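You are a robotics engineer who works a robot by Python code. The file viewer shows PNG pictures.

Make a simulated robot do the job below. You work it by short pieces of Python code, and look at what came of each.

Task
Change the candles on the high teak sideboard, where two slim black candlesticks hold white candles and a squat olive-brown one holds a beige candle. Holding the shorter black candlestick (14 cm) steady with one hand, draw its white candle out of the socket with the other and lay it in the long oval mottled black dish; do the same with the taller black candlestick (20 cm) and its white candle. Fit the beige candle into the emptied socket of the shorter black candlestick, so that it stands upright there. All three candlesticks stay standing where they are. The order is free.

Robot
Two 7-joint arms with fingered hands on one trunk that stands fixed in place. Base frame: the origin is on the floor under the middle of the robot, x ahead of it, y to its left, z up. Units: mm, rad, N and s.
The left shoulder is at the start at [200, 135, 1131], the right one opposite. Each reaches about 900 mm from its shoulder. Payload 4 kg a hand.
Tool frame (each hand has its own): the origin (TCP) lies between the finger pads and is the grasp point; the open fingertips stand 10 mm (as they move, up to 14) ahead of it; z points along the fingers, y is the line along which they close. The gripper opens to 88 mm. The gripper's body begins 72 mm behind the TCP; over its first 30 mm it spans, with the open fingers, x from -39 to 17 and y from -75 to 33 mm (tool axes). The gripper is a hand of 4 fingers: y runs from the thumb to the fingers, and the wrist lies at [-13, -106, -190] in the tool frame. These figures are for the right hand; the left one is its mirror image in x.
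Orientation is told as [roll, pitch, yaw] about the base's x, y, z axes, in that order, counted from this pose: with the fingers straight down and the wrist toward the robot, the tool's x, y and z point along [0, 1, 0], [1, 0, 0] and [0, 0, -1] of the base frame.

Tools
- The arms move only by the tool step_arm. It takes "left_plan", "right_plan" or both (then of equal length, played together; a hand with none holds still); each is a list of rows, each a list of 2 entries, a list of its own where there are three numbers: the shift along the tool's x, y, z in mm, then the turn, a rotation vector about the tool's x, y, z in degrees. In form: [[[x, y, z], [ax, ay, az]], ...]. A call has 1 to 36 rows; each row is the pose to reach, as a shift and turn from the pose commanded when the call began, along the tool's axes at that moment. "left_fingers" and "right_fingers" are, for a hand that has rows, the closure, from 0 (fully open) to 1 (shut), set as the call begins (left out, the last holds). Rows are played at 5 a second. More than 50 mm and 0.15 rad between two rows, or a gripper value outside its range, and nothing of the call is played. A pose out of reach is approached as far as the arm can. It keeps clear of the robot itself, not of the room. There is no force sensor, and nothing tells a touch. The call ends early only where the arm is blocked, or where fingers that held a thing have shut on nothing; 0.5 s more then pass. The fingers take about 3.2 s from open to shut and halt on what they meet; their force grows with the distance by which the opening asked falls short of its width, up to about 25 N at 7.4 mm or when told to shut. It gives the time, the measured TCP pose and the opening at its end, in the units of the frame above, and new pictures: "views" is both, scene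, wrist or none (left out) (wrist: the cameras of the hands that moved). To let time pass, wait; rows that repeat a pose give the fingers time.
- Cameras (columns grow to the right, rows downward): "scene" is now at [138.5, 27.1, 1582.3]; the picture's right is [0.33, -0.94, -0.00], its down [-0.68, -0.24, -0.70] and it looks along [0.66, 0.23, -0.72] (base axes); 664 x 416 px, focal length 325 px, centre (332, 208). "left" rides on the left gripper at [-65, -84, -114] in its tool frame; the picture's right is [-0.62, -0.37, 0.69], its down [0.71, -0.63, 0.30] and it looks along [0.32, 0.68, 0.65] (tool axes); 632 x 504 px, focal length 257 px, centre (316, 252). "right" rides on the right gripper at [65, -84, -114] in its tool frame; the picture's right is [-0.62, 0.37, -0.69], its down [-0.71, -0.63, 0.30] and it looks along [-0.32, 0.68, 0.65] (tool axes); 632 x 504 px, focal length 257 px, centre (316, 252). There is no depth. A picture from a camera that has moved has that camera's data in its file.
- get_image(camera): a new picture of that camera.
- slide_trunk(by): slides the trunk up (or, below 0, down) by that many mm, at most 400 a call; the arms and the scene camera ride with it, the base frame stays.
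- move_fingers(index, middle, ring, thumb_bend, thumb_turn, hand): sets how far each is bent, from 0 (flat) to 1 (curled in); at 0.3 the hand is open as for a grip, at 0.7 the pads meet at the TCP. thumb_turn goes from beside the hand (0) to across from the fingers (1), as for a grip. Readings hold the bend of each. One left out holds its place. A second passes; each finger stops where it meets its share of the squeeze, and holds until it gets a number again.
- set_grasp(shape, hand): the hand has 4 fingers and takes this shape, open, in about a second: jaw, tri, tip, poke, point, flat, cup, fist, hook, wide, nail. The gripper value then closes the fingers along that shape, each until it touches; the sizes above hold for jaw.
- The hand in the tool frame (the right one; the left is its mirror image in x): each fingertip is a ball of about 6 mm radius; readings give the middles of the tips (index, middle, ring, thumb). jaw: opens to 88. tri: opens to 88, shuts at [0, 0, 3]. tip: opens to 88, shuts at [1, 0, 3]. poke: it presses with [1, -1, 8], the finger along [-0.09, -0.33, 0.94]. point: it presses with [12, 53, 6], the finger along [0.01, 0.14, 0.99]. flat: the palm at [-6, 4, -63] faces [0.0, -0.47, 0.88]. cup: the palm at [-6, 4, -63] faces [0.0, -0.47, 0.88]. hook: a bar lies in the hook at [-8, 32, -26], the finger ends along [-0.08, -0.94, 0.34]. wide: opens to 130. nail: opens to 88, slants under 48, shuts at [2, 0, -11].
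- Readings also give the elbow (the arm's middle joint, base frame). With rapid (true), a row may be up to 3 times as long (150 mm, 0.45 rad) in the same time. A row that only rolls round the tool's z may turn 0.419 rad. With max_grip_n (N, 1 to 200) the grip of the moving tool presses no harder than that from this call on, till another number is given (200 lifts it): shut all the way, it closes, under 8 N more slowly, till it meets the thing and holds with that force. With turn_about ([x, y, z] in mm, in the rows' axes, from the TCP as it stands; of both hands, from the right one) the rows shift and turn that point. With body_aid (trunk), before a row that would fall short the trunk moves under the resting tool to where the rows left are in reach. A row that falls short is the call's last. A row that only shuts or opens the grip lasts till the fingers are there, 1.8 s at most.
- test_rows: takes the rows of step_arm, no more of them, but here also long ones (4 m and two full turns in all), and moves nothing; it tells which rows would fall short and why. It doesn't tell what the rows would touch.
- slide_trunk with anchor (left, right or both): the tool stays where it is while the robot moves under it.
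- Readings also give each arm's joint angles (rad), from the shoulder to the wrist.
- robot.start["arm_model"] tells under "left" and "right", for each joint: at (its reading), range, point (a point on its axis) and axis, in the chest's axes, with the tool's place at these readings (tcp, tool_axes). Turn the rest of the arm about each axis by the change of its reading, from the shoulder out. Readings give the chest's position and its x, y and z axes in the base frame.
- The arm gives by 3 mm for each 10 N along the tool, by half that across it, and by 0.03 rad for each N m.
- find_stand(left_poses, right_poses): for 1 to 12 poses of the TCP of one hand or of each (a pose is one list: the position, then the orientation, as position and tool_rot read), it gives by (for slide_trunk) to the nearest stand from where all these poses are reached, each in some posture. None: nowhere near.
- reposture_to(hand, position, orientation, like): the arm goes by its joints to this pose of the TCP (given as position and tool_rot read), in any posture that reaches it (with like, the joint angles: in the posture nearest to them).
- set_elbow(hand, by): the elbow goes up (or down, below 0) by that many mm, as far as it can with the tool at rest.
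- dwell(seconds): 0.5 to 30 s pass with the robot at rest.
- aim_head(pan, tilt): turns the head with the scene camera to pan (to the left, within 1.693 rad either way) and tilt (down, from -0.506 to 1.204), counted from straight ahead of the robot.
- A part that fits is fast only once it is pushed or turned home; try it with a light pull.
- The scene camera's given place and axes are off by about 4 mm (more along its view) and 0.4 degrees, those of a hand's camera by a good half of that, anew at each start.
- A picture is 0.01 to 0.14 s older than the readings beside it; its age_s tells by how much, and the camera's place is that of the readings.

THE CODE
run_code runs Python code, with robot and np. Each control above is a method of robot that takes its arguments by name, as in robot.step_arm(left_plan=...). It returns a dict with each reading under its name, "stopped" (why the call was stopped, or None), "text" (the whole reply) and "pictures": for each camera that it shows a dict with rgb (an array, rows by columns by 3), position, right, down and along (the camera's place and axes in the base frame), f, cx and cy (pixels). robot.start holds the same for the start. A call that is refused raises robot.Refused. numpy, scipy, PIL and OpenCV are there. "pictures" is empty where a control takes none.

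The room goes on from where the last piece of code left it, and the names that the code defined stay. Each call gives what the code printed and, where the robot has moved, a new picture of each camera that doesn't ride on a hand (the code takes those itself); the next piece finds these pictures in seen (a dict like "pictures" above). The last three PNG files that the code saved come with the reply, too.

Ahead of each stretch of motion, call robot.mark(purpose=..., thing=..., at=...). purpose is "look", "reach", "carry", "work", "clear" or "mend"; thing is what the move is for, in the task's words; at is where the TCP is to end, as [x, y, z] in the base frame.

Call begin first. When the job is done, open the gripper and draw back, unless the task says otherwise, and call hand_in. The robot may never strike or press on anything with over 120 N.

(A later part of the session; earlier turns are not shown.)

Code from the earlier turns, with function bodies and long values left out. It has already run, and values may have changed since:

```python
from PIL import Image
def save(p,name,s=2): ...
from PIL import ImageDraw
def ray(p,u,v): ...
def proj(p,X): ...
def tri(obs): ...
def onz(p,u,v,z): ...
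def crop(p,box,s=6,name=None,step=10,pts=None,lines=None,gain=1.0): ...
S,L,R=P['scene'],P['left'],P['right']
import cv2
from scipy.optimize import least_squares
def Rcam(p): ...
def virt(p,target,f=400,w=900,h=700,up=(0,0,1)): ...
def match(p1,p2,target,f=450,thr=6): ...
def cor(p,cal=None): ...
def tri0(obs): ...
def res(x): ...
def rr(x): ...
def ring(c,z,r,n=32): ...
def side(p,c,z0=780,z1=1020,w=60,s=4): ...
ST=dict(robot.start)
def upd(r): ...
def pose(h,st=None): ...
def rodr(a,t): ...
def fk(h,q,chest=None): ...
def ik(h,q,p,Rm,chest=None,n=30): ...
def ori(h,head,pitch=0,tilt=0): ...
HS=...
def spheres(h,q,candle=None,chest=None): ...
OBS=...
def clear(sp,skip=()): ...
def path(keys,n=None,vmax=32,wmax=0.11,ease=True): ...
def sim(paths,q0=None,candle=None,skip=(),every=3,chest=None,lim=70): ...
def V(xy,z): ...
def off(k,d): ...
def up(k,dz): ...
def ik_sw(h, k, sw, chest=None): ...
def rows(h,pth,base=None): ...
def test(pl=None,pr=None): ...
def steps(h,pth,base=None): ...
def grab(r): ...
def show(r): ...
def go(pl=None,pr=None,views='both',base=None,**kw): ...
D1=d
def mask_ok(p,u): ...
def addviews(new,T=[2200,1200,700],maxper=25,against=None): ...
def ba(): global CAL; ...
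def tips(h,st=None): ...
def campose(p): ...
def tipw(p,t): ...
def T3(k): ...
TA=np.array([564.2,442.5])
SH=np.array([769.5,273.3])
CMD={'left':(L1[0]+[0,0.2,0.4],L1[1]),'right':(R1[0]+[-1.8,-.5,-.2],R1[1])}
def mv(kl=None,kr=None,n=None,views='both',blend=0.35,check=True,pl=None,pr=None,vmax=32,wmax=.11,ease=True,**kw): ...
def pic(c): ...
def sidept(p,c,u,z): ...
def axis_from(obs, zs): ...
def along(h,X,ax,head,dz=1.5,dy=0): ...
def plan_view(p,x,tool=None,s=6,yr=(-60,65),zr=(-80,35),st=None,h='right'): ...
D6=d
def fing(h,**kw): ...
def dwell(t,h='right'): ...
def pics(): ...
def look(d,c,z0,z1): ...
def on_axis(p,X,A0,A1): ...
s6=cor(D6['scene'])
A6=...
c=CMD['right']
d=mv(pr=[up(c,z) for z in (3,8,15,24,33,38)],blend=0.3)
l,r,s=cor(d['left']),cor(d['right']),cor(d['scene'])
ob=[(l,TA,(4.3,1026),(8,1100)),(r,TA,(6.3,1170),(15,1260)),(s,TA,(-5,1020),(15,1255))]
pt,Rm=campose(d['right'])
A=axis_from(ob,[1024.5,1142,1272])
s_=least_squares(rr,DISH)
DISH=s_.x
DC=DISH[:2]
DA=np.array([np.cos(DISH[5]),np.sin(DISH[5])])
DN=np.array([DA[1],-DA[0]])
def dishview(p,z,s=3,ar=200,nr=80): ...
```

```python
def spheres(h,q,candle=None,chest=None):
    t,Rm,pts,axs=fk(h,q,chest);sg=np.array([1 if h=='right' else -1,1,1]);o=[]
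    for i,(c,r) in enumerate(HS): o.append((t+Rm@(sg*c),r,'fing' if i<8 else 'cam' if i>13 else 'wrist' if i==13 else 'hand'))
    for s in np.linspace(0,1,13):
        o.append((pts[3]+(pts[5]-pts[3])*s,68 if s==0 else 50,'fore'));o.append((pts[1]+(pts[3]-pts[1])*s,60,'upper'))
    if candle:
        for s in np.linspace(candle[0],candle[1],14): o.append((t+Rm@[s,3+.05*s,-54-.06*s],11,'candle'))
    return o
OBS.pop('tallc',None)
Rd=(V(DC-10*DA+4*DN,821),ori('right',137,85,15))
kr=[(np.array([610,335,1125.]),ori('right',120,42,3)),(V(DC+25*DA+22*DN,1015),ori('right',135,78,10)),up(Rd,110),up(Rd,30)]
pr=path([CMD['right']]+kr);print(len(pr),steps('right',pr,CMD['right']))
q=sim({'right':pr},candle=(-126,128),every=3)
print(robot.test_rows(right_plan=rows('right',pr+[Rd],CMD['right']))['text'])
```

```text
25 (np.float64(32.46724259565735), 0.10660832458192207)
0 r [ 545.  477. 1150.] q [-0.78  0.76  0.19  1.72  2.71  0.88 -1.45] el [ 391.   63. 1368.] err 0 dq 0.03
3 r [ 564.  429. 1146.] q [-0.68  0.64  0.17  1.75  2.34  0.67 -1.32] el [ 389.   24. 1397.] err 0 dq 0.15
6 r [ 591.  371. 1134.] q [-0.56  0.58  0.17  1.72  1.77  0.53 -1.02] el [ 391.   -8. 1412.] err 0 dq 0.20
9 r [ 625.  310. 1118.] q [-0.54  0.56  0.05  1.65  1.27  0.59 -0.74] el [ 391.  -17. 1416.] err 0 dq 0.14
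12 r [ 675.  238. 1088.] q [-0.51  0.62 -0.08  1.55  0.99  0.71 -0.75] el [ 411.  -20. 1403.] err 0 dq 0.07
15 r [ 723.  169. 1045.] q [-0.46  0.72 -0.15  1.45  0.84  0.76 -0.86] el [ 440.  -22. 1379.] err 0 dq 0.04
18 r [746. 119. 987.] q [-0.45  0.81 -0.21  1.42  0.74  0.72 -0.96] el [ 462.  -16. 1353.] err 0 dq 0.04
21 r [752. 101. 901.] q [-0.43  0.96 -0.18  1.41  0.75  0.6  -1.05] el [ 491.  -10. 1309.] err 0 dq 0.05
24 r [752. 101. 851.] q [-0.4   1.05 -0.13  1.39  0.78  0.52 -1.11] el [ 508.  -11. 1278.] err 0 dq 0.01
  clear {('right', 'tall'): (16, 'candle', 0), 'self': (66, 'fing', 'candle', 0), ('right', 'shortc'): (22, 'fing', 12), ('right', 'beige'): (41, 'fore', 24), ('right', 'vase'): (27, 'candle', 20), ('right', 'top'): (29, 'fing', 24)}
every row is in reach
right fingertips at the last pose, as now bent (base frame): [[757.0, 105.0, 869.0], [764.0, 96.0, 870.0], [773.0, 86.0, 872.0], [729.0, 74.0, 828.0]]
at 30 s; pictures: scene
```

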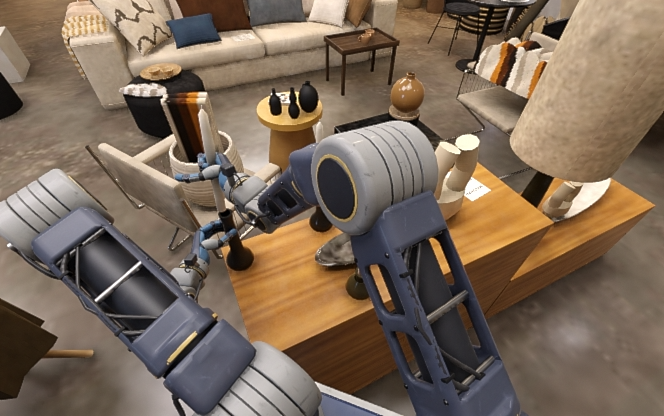

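```python
GP=np.array([0,4,-50.])
def handat(xy,z,head): return off((V(xy,z),ori('right',head)),-GP)
for hd in (115,128):
  Rs=handat(SH,1042,hd)
  for sw in (-10,10,30,50):
    a,w,el=ik_sw('right',Rs,sw);sp=spheres('right',np.r_[a,w[0]])
    print(hd,sw,a.round(2),w[0].round(2),el.round(),clear(sp)['beige'],clear(sp)['vase'])
Rs=handat(SH,1042,124)
for sw in (9,30,40):
    a,w,el=ik_sw('right',CMD['right'],sw);print('--- swivel',sw,el.round(),w[0].round(2))
    q=sim({'right':pr+[Rd]},{'right':np.r_[a,w[0]]},candle=(-126,128),every=8)
    q=sim({'right':path([Rd,up(Rd,60),off(Rs,[-10,0,-90]),Rs])},q,every=8)
```

```text
115 -10 [-0.53  1.15 -0.19  1.3 ] [ 2.19  1.27 -0.91] [ 501.   32. 1246.] (-11, 'fore') (130, 'wrist')
115 10 [-0.31  1.15  0.19  1.3 ] [ 1.96  1.08 -1.02] [ 526.  -24. 1246.] (11, 'fore') (130, 'wrist')
115 30 [-0.11  1.22  0.55  1.3 ] [ 1.74  0.87 -1.1 ] [ 546.  -78. 1226.] (32, 'fore') (130, 'wrist')
115 50 [0.05 1.35 0.88 1.3 ] [ 1.47  0.64 -1.11] [ 559. -123. 1187.] (46, 'fore') (130, 'wrist')
128 -10 [-0.47  1.23 -0.18  1.08] [ 1.96  1.39 -0.74] [ 517.   20. 1216.] (2, 'fore') (96, 'wrist')
128 10 [-0.29  1.23  0.18  1.08] [ 1.68  1.21 -0.79] [ 536.  -26. 1216.] (27, 'fore') (96, 'wrist')
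128 30 [-0.13  1.29  0.54  1.08] [ 1.39  1.02 -0.79] [ 551.  -70. 1199.] (47, 'fore') (96, 'wrist')
128 50 [0.   1.4  0.87 1.08] [ 1.04  0.84 -0.7 ] [ 561. -108. 1167.] (63, 'fore') (96, 'wrist')
--- swivel 9 [ 395.   65. 1363.] [ 2.75  0.9  -1.48]
1 r [ 549.  465. 1150.] q [-0.74  0.73  0.21  1.74  2.63  0.81 -1.45] el [ 393.   50. 1376.] err 0 dq 0.08
9 r [ 625.  310. 1118.] q [-0.52  0.56  0.09  1.65  1.25  0.57 -0.73] el [ 393.  -21. 1416.] err 0 dq 0.14
17 r [ 741.  135. 1010.] q [-0.43  0.77 -0.16  1.42  0.75  0.74 -0.92] el [ 456.  -23. 1363.] err 0 dq 0.03
25 r [752. 101. 821.] q [-0.37  1.11 -0.08  1.37  0.77  0.47 -1.12] el [ 519.  -16. 1258.] err 0 dq 0.06
  clear {('right', 'tall'): (16, 'candle', 0), 'self': (66, 'fing', 'candle', 0), ('right', 'shortc'): (22, 'fing', 12), ('right', 'beige'): (36, 'fore', 25), ('right', 'vase'): (27, 'candle', 20), ('right', 'top'): (-1, 'fing', 25)}
6 r [758. 112. 938.] q [-0.3   0.95 -0.08  1.32  0.81  0.78 -1.  ] el [ 503.  -44. 1309.] err 0 dq 0.08
14 r [ 784.  189. 1013.] q [-0.04  1.25  0.3   1.03  1.3   1.17 -0.77] el [ 554. -111. 1210.] err 0 dq 0.06
22 r [ 738.  313. 1042.] q [-0.15  1.25  0.48  1.16  1.54  1.   -0.88] el [ 547.  -65. 1213.] err 0 dq 0.01
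  clear {('right', 'beige'): (38, 'fore', 0), ('right', 'top'): (8, 'fing', 0), 'self': (135, 'upper', 'upper', 2), ('right', 'vase'): (2, 'wrist', 13), ('right', 'shortc'): (-11, 'hand', 22), ('right', 'vase2'): (68, 'wrist', 13), ('right', 'short'): (65, 'hand', 22)}
--- swivel 30 [ 459.   18. 1335.] [ 2.76  0.79 -1.84]
1 r [ 549.  465. 1150.] q [-0.41  0.84  0.69  1.74  2.7   0.68 -1.82] el [ 455.    1. 1351.] err 0 dq 0.07
9 r [ 625.  310. 1118.] q [ 0.21  1.12  1.46  1.65  1.96 -0.53 -2.05] el [ 528. -167. 1283.] err 0 dq 0.14
17 r [ 741.  135. 1010.] q [ 0.33  1.28  1.42  1.42  1.95 -0.97 -2.85] el [ 541. -212. 1231.] err 0 dq 0.04
25 r [752. 101. 821.] q [ 0.28  1.5   1.17  1.37  1.72 -0.8  -2.89] el [ 557. -200. 1141.] err 0 dq 0.05
  clear {('right', 'tall'): (16, 'candle', 0), 'self': (66, 'fing', 'candle', 0), ('right', 'shortc'): (22, 'fing', 12), ('right', 'beige'): (47, 'cam', 19), ('right', 'vase'): (27, 'candle', 20), ('right', 'top'): (-1, 'fing', 25)}
6 r [758. 112. 938.] q [ 0.35  1.47  1.43  1.32  1.96 -0.97 -2.97] el [ 550. -225. 1163.] err 2 dq 0.08
14 r [ 784.  189. 1013.] q [ 0.26  1.95  2.01  1.03  2.28 -0.97 -2.96] el [ 539. -191. 1012.] err 0 dq 0.05
22 r [ 738.  313. 1042.] q [ 0.1   2.01  2.01  1.16  2.3  -0.64 -2.83] el [ 535. -134.  991.] err 0 dq 0.02
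  clear {('right', 'beige'): (48, 'cam', 0), ('right', 'top'): (8, 'fing', 0), 'self': (150, 'upper', 'upper', 22), ('right', 'vase'): (2, 'wrist', 13), ('right', 'shortc'): (-11, 'hand', 22), ('right', 'vase2'): (68, 'wrist', 13), ('right', 'short'): (65, 'hand', 22)}
--- swivel 40 [ 486.   -2. 1312.] [ 2.79  0.74 -2.03]
1 r [ 549.  465. 1150.] q [-0.3   0.92  0.88  1.74  2.76  0.63 -2.02] el [ 481.  -19. 1329.] err 0 dq 0.08
9 r [ 625.  310. 1118.] q [ 0.18  0.98  1.29  1.65  2.26 -0.39 -2.23] el [ 508. -154. 1322.] err 0 dq 0.12
17 r [ 741.  135. 1010.] q [ 0.3   1.17  1.27  1.42  2.12 -0.86 -2.92] el [ 532. -201. 1261.] err 0 dq 0.04
25 r [752. 101. 821.] q [ 0.22  1.4   1.02  1.37  1.89 -0.68 -2.93] el [ 558. -184. 1171.] err 0 dq 0.05
  clear {('right', 'tall'): (16, 'candle', 0), 'self': (66, 'fing', 'candle', 0), ('right', 'shortc'): (22, 'fing', 12), ('right', 'beige'): (47, 'cam', 19), ('right', 'vase'): (27, 'candle', 20), ('right', 'top'): (-1, 'fing', 25)}
6 r [758. 112. 938.] q [ 0.35  1.46  1.41  1.32  1.97 -0.96 -2.97] el [ 550. -224. 1166.] err 3 dq 0.13
14 r [ 784.  189. 1013.] q [ 0.26  1.95  2.01  1.03  2.28 -0.97 -2.96] el [ 539. -191. 1012.] err 0 dq 0.05
22 r [ 738.  313. 1042.] q [ 0.1   2.01  2.01  1.16  2.3  -0.64 -2.83] el [ 535. -134.  991.] err 0 dq 0.02
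  clear {('right', 'beige'): (48, 'cam', 0), ('right', 'top'): (8, 'fing', 0), 'self': (150, 'upper', 'upper', 22), ('right', 'vase'): (2, 'wrist', 13), ('right', 'shortc'): (-11, 'hand', 22), ('right', 'vase2'): (68, 'wrist', 13), ('right', 'short'): (65, 'hand', 22)}
at 30 s; pictures: none, as the robot has not moved
```

```python
kr=[(np.array([606,335,1125.]),ori('right',120,42,3)),(V(DC+32*DA+16*DN,1015),ori('right',135,78,10)),(V(DC-6*DA+5*DN,895),Rd[1])]
pr=path([CMD['right']]+kr);print(len(pr))
robot.mark(purpose='carry',thing='white candle of the taller black candlestick, to the oval dish',at=Rd[0].tolist())
d=mv(pl=[CMD['left']]*len(pr),pr=pr,left_fingers=0.33)
print(ST['right_bend'])
Image.fromarray(np.hstack([d['left']['rgb'],d['right']['rgb']])).save('b.png')
save(d['scene'],'a.png')
```

```text
23
left [563.3, 442.4, 946.5] [-1.533, 0.0, 1.05] gap 58.8 q [1.318, 1.11, 0.192, 2.147, 2.058, 1.44, -1.77] el [295.0, 461.3, 1258.6] tips [[-5.2, 34.9, 2.7], [9.7, 34.9, 2.8], [22.9, 34.8, 0.4], [-0.1, -36.4, 2.9]]
right [749.4, 103.4, 895.7] [0.085, 0.264, 0.841] gap 44.0 q [-0.422, 0.955, -0.161, 1.429, 0.735, 0.567, -1.044] el [491.0, -10.1, 1312.2] tips [[4.2, -6.4, -47.1], [-7.1, -7.8, -49.3], [-19.3, -10.0, -51.3], [-0.3, -36.1, 2.8]]
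t 35.1 stopped None chest [202.2, 0.2, 1130.9]
left miss [-0.2 -0.6  1.1] [0.07 0.1  0.11]
right miss [-0.3 -1.6  0.7] [-0.33 -0.1  -0.07]
["left joints allow a turn about the tool's z of: [1.745, -4.189]", "right joints allow a turn about the tool's z of: [2.269, -1.222]"]
left fused miss [-0.  -0.6  0.6]
right fused miss [-0.5 -1.1  0.8]
[0.99, 1.0, 0.98, 0.35, 1.0]
at 35 s; pictures: scene, b.png, a.png
```

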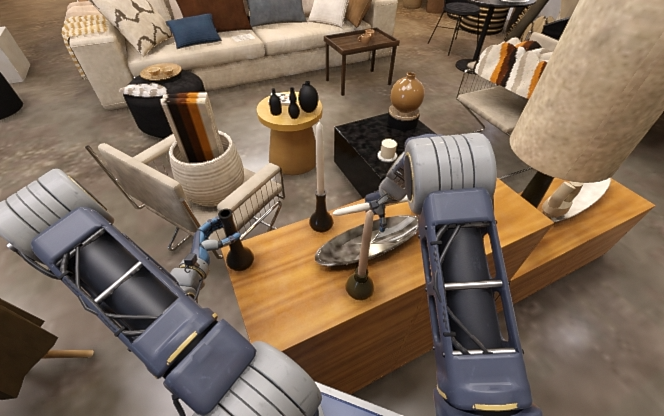

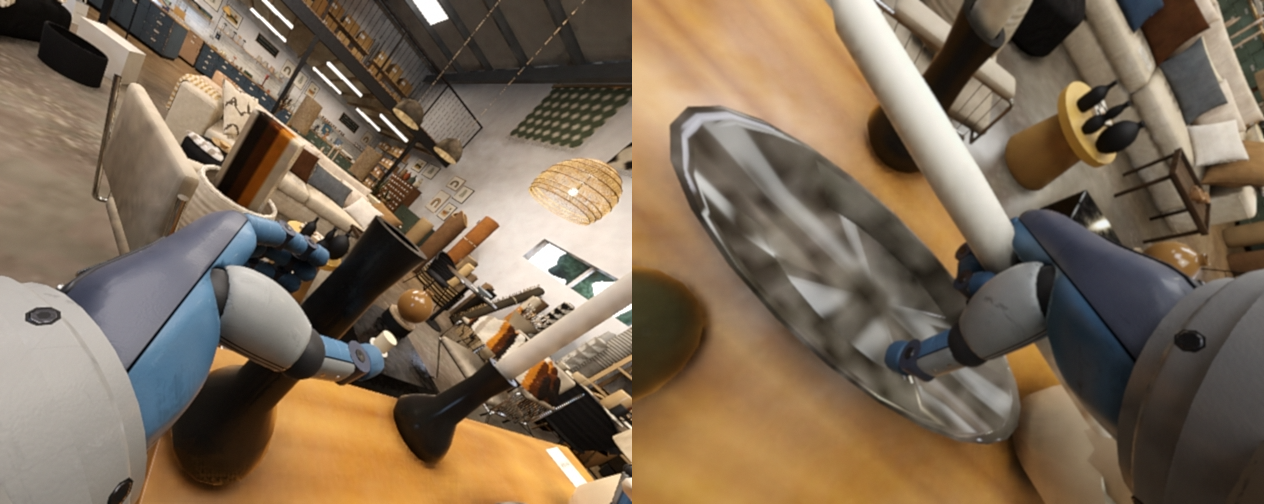

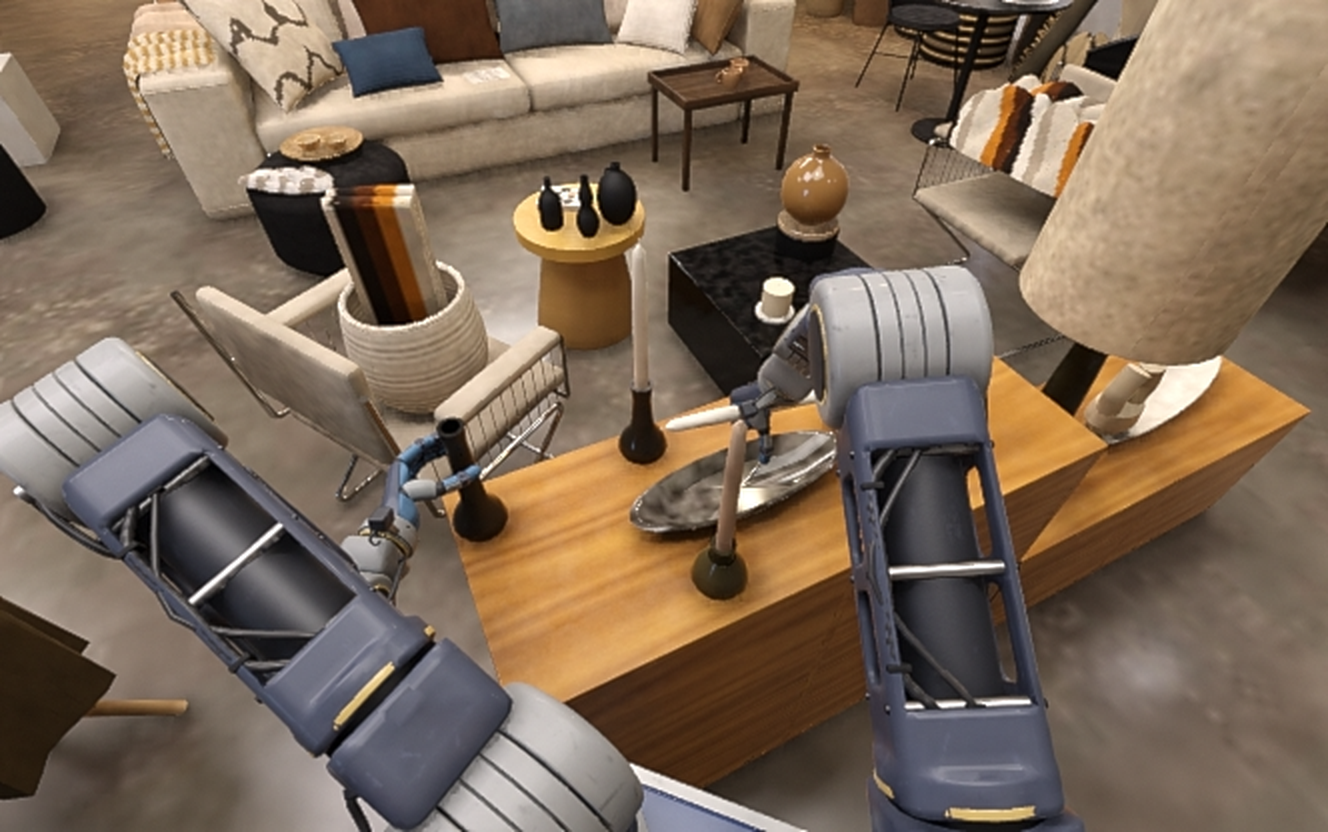

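```python
D10=d
Image.fromarray(np.vstack([dishview(d['right'],804),dishview(d['right'],829),dishview(d['scene'],947)])).save('a.png')
Image.fromarray(np.hstack([side(cor(d['right']),SH,780,980,60,3),side(cor(d['left']),SH,780,980,60,3),side(cor(d['left']),TA,810,1010,60,3),side(cor(d['scene']),TA,810,1010,60,3)])).save('b.png')
q=sim({'right':[Rd]},candle=(-126,128))
```

```text
0 r [752. 101. 821.] q [-0.37  1.11 -0.09  1.37  0.78  0.47 -1.13] el [ 518.  -15. 1258.] err 0 dq 0.16
  clear {('right', 'beige'): (36, 'fore', 0), ('right', 'vase'): (27, 'candle', 0), ('right', 'top'): (-1, 'fing', 0), 'self': (135, 'upper', 'upper', 0)}
at 35 s; pictures: a.png, b.png
```

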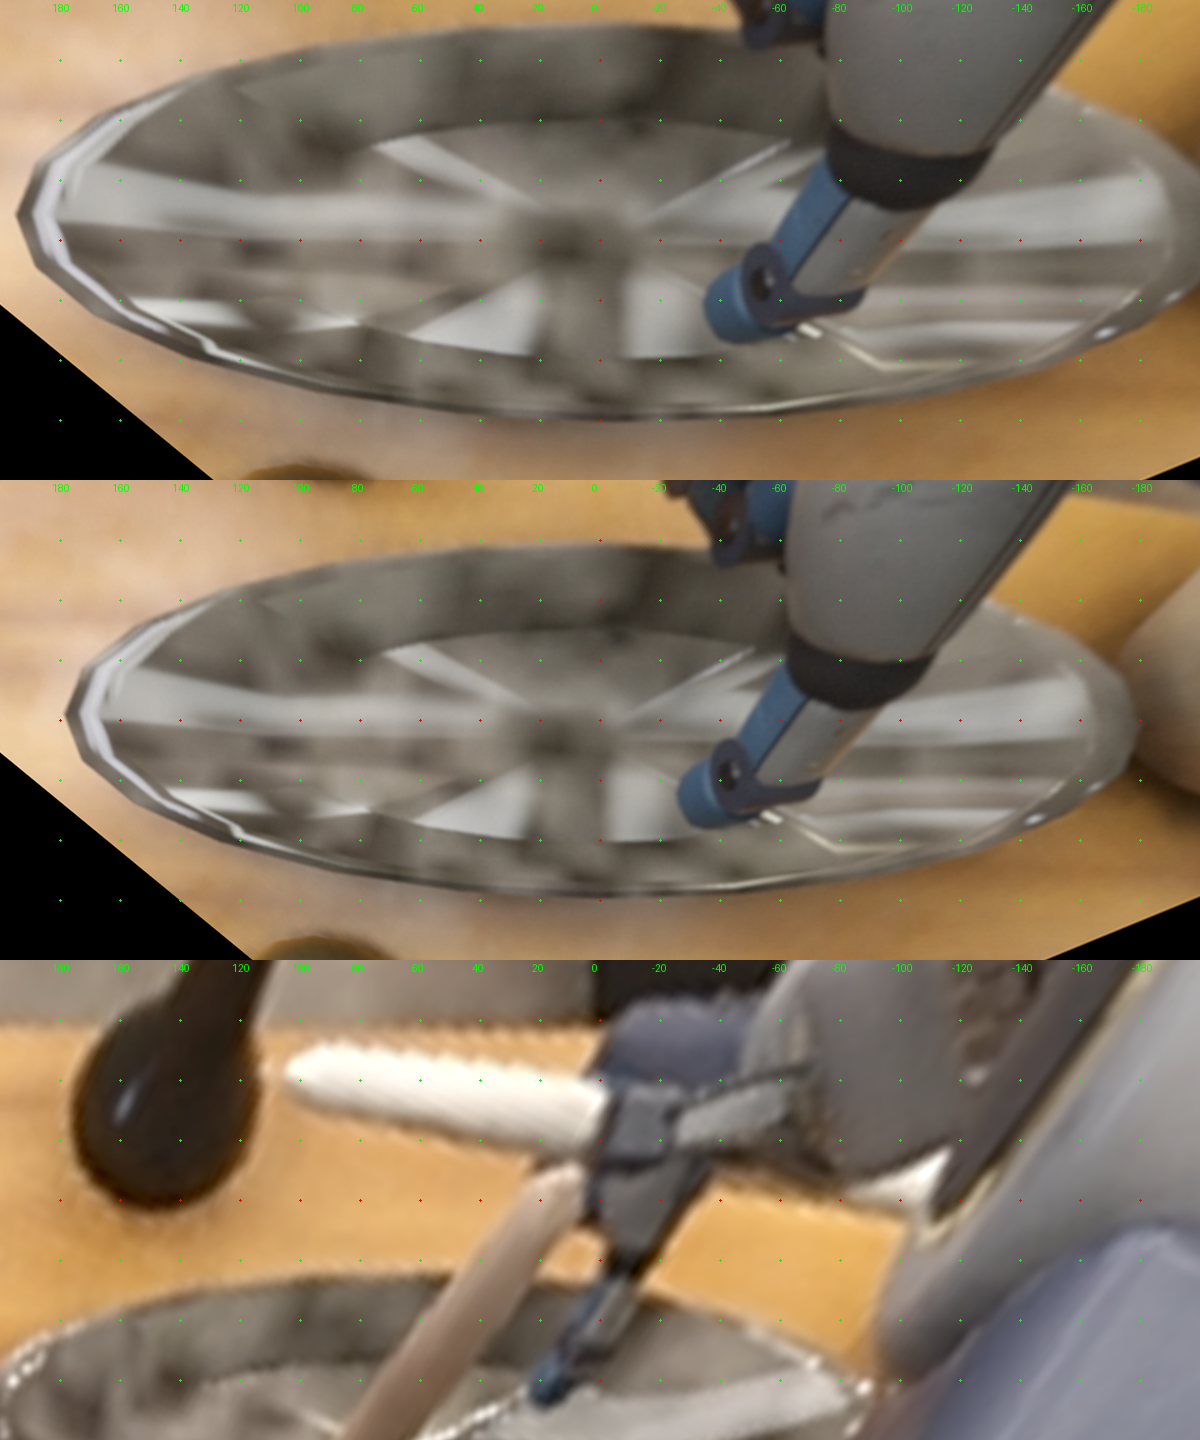

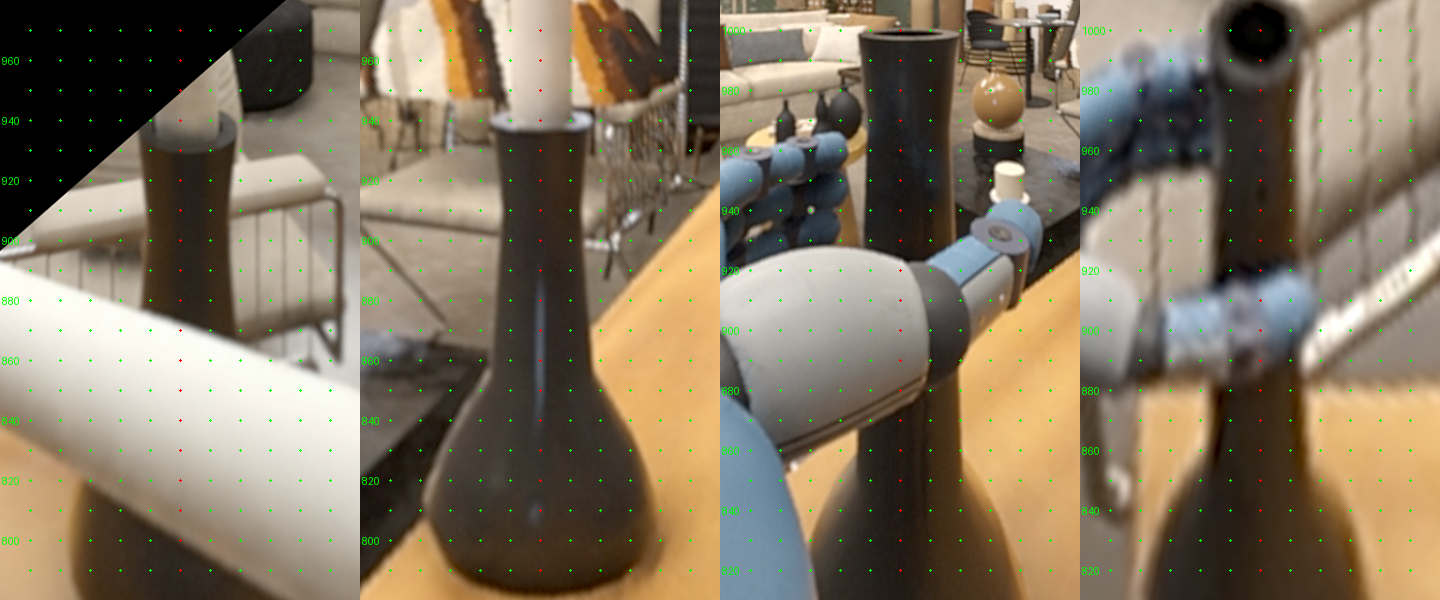

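```python
SH=np.array([771.5,272.2])
Rd=(V(DC-6*DA+9*DN,814),ori('right',138,86,15))
robot.mark(purpose='carry',thing='white candle of the taller black candlestick, to the oval dish',at=Rd[0].tolist())
mv(kr=[Rd],n=7,views=None)
fing('right',index=0.83,middle=0.83,ring=0.83)
d=pics()
Image.fromarray(np.hstack([d['right']['rgb'],np.array(crop(d['scene'],(305,190,431,290),5,step=500).resize((635,504)))])).save('a.png')
```

```text
left [563.2, 442.5, 946.2] [-1.533, 0.0, 1.05] gap 58.8 q [1.316, 1.11, 0.194, 2.149, 2.059, 1.438, -1.77] el [291.8, 458.5, 1257.3] tips [[-5.2, 34.9, 2.7], [9.7, 34.9, 2.8], [22.9, 34.8, 0.4], [-0.1, -36.4, 2.9]]
right [755.8, 108.9, 824.1] [0.066, 0.278, 0.852] gap 47.3 q [-0.419, 1.115, -0.14, 1.339, 0.766, 0.497, -1.093] el [513.5, -1.9, 1256.9] tips [[4.2, -6.4, -47.1], [-7.4, -7.3, -48.6], [-19.3, -10.0, -51.3], [-0.1, -44.0, 1.4]]
t 36.9 stopped None chest [201.8, 0.4, 1130.1]
right miss [ 3.3  1.1 10.1] [-0.96  0.37 -0.16]
["right joints allow a turn about the tool's z of: [2.094, -1.047]"]
38.2 None [0.94, 0.89, 0.88, 0.36, 1.0] 37.6 [[2.3, -13.5, -40.4], [-7.8, -9.1, -31.8], [-19.4, -11.0, -35.4], [-1.0, -46.0, 0.6]] [755.1, 108.7, 822.7]
at 39 s; pictures: scene, a.png
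```

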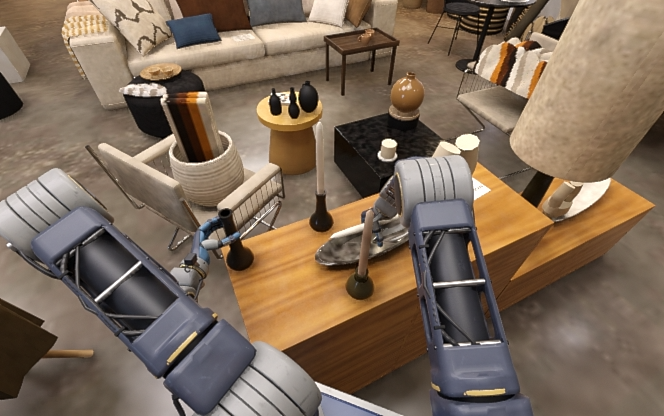

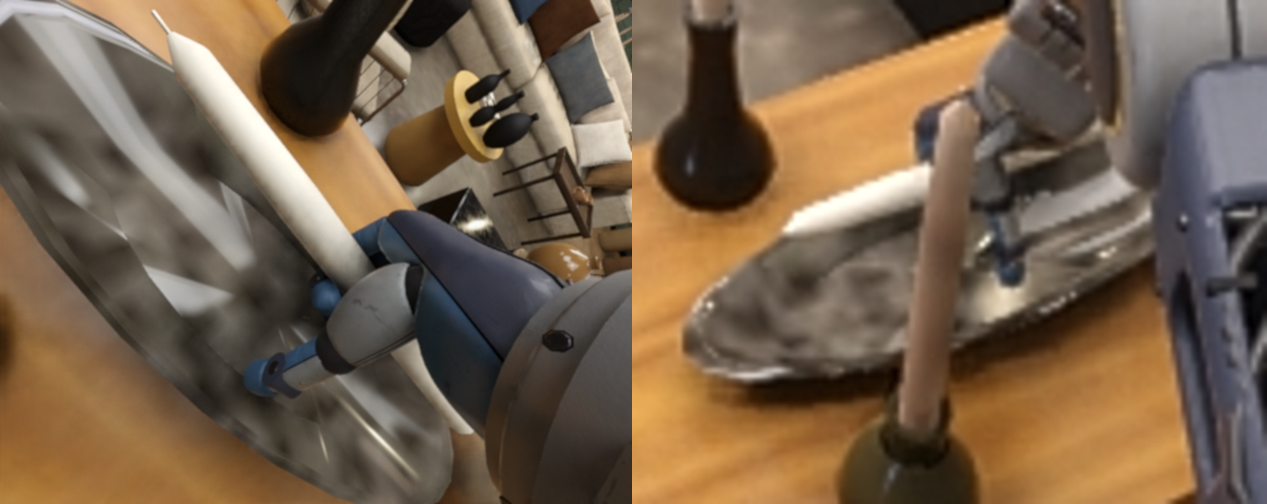

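```python
D11=d=pics();print(ST['time_s'],ST['right_position'],ST['right_tool_rot'],ST['right_bend'],ST['right_fingertips'],ST['right_elbow'])
def dish(X): X=np.array(X);return np.array([(X[:2]-DC)@DA,(X[:2]-DC)@DN,X[2]]).round(1)
print([dish(t) for t in tips('right')])
Image.fromarray(np.vstack([dishview(d['right'],804),dishview(d['right'],829),dishview(d['scene'],829)])).save('a.png')
crop(cor(d['right']),(0,0,632,504),2,'b.png',pts=tips('right'),step=40,gain=1.3)
crop(cor(d['scene']),(305,190,431,290),8,'c.png',pts=tips('right'),step=20,gain=1.3)
```

```text
38.2 [755.1, 108.7, 822.7] [0.066, 0.279, 0.852] [0.94, 0.89, 0.88, 0.36, 1.0] [[2.3, -13.5, -40.4], [-7.8, -9.1, -31.8], [-19.4, -11.0, -35.4], [-1.0, -46.0, 0.6]] [513.5, -1.9, 1256.9]
[array([ -7.7,   9.6, 865.3]), array([-17.1,  11.8, 855.2]), array([-29. ,  11.4, 858.5]), array([-10.6, -32.8, 834.7])]
at 39 s; pictures: a.png, b.png, c.png
```

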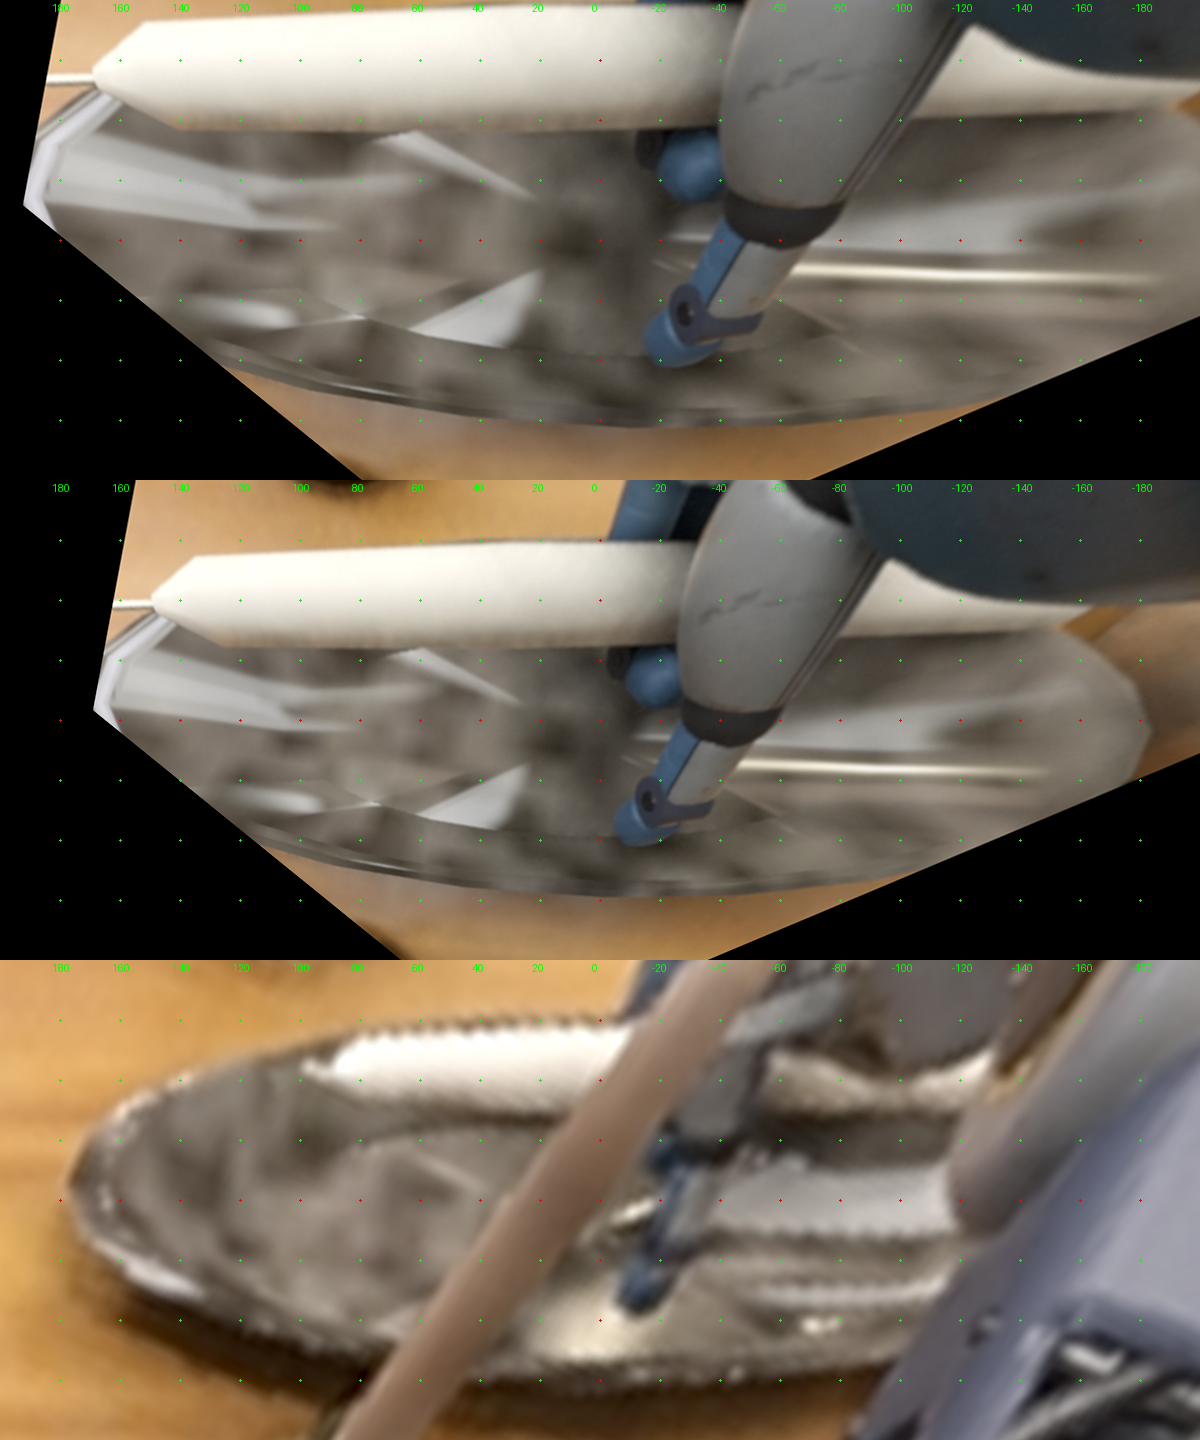

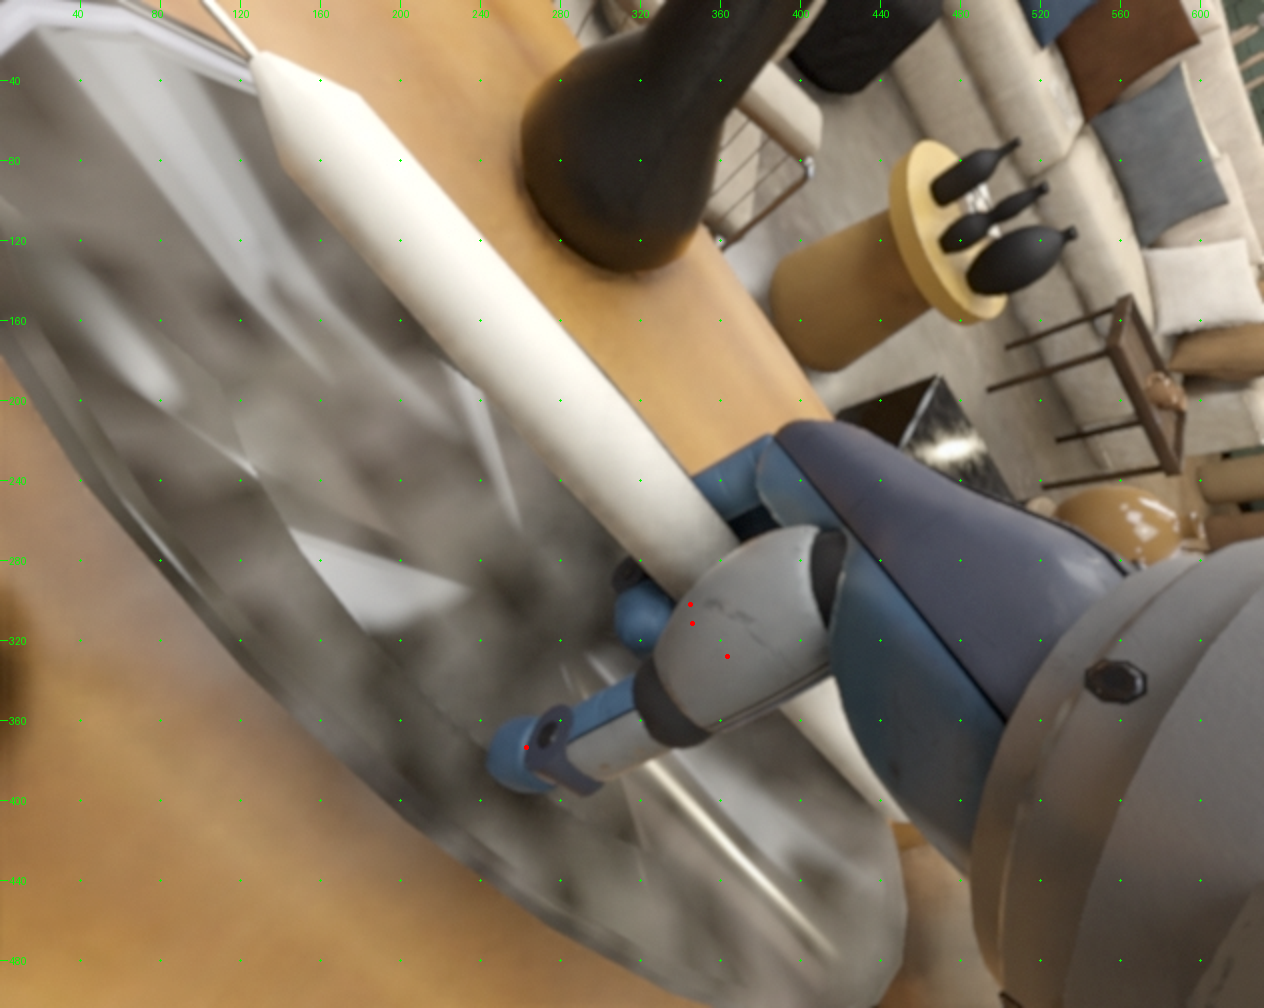

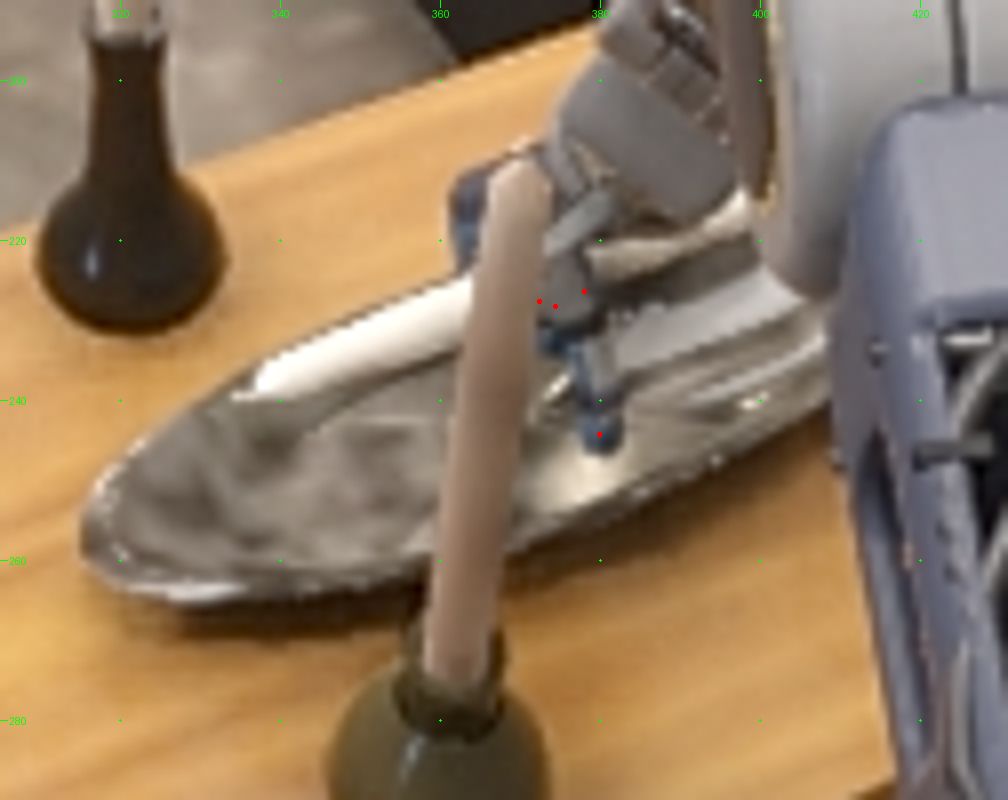

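```python
CMD['right']=(Rd[0]+[0,-.5,.5],Rd[1])
G=(V(DC-5*DA+7*DN,840),ori('right',136,89,15))
robot.mark(purpose='mend',thing='white candle of the taller black candlestick, to the oval dish',at=G[0].tolist())
mv(kr=[G],n=4,views=None);print(ST['right_bend'])
fing('right',thumb_bend=0.53)
fing('right',index=0.75,middle=0.75,ring=0.75)
def dlook(d,z=829):
    Image.fromarray(np.hstack([d['right']['rgb'],np.array(crop(d['scene'],(305,190,431,290),5,step=500).resize((635,504)))])).save('a.png')
    Image.fromarray(np.vstack([dishview(d['right'],z),dishview(d['scene'],z)])).save('b.png')
d=pics();dlook(d,850);print([dish(t) for t in tips('right')])
```

```text
left [563.4, 442.4, 946.9] [-1.533, 0.0, 1.05] gap 58.8 q [1.318, 1.107, 0.194, 2.15, 2.059, 1.438, -1.768] el [290.3, 460.7, 1256.6] tips [[-5.2, 34.9, 2.7], [9.7, 34.9, 2.8], [22.9, 34.8, 0.4], [-0.1, -36.4, 2.9]]
right [750.2, 107.0, 839.7] [0.019, 0.264, 0.812] gap 17.5 q [-0.438, 1.049, -0.143, 1.426, 0.771, 0.428, -1.084] el [501.1, 0.7, 1276.1] tips [[4.5, -14.2, -21.0], [-6.8, -11.3, -18.2], [-20.1, -12.9, -23.2], [0.2, -36.2, 3.7]]
t 40.7 stopped None chest [203.0, -0.1, 1128.3]
right miss [-0.2 -0.1 -0.3] [-0.06  0.13  0.24]
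["right joints allow a turn about the tool's z of: [2.094, -1.222]"]
[0.85, 0.83, 0.83, 0.38, 1.0]
42.1 None [0.81, 0.83, 0.83, 0.42, 1.0] 9.7 [[3.8, -9.1, -15.9], [-6.9, -11.6, -19.0], [-20.1, -12.9, -23.2], [-3.9, -25.0, 2.7]] [750.2, 107.1, 839.5]
43.5 None [0.78, 0.75, 0.75, 0.6, 1.0] 4.8 [[4.1, -9.7, -7.6], [-8.1, -3.2, -3.3], [-21.1, -3.2, -6.9], [-4.0, -24.0, 1.6]] [750.2, 107.1, 839.5]
[array([ -1. ,  -0.6, 849.4]), array([-13.1,   4.7, 843.4]), array([-26.1,   5.8, 846.6]), array([ -9.2, -16.7, 844.1])]
at 44 s; pictures: scene, a.png, b.png
```

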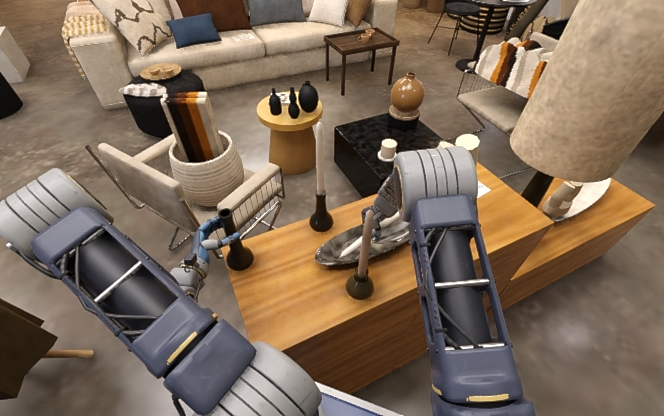

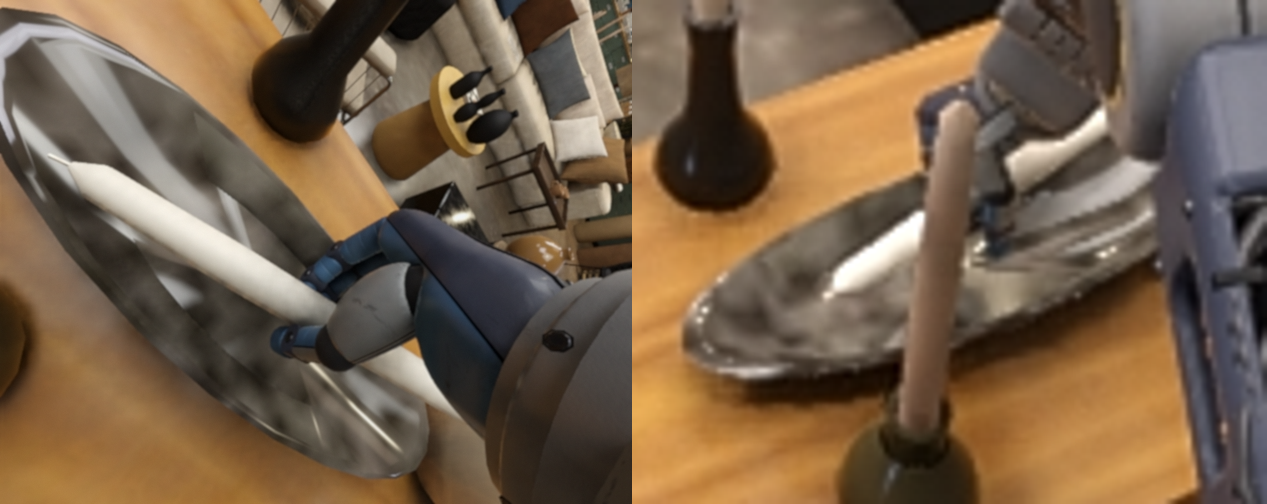

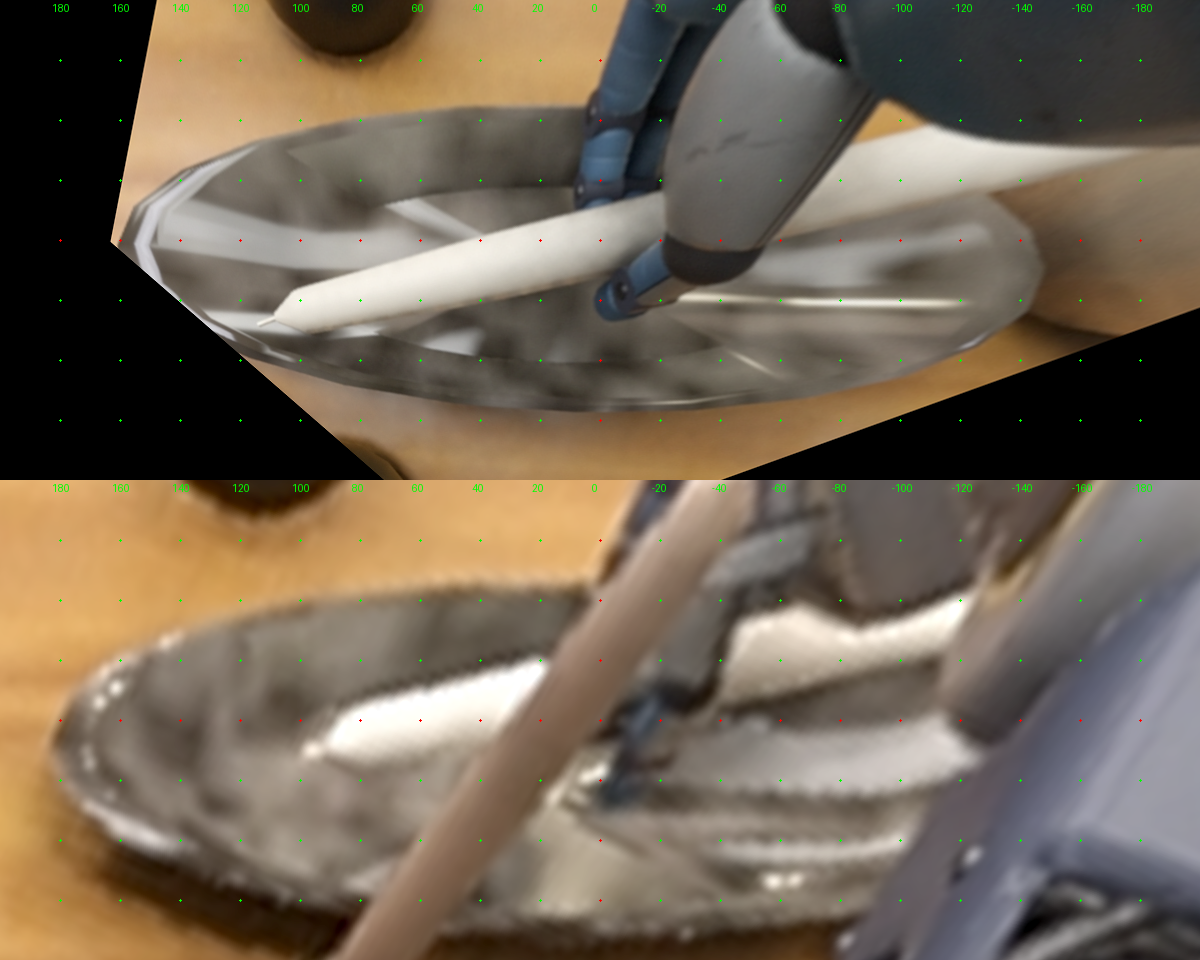

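```python
def W(a,n,z): return V(DC+a*DA+n*DN,z)
def line_from(obs,avals):
    N=[];D=[]
    for p,X1,X2 in obs:
        p=cor(p);n=np.cross(X1-p['position'],X2-p['position']);n/=np.linalg.norm(n);N.append(n);D.append(n@p['position'])
    return [np.linalg.lstsq(np.array(N+[np.r_[DA,0]]),np.array(D+[DC@DA+a]),rcond=None)[0] for a in avals]
d0=d
Ln=line_from([(d0['right'],W(108,-26,850),W(-100,25.5,850)),(d0['scene'],W(91,-8,850),W(-110,29,850))],[100,-10,-140])
print([dish(x) for x in Ln],dish(cor(d0['right'])['position']),dish(cor(d0['scene'])['position']))
print(dish(tri([(cor(d0['right']),*proj(cor(d0['right']),W(114,-27.5,850))),(cor(d0['scene']),*proj(cor(d0['scene']),W(96,-10,850)))])[0]))
d=pics();dlook(d,850)
r=robot.get_image(camera='right');print([k for k in r])
```

```text
[array([100. , -36. , 896.1]), array([-10. ,  -2.9, 873.7]), array([-140. ,   36.1,  847.2])] [ 57.4 -45.6 973.9] [ 377.8 -479.2 1582.6]
[104.5 -28.7 874.6]
['stopped', 'text', 'taken', 'pictures']
at 44 s; pictures: a.png, b.png
```

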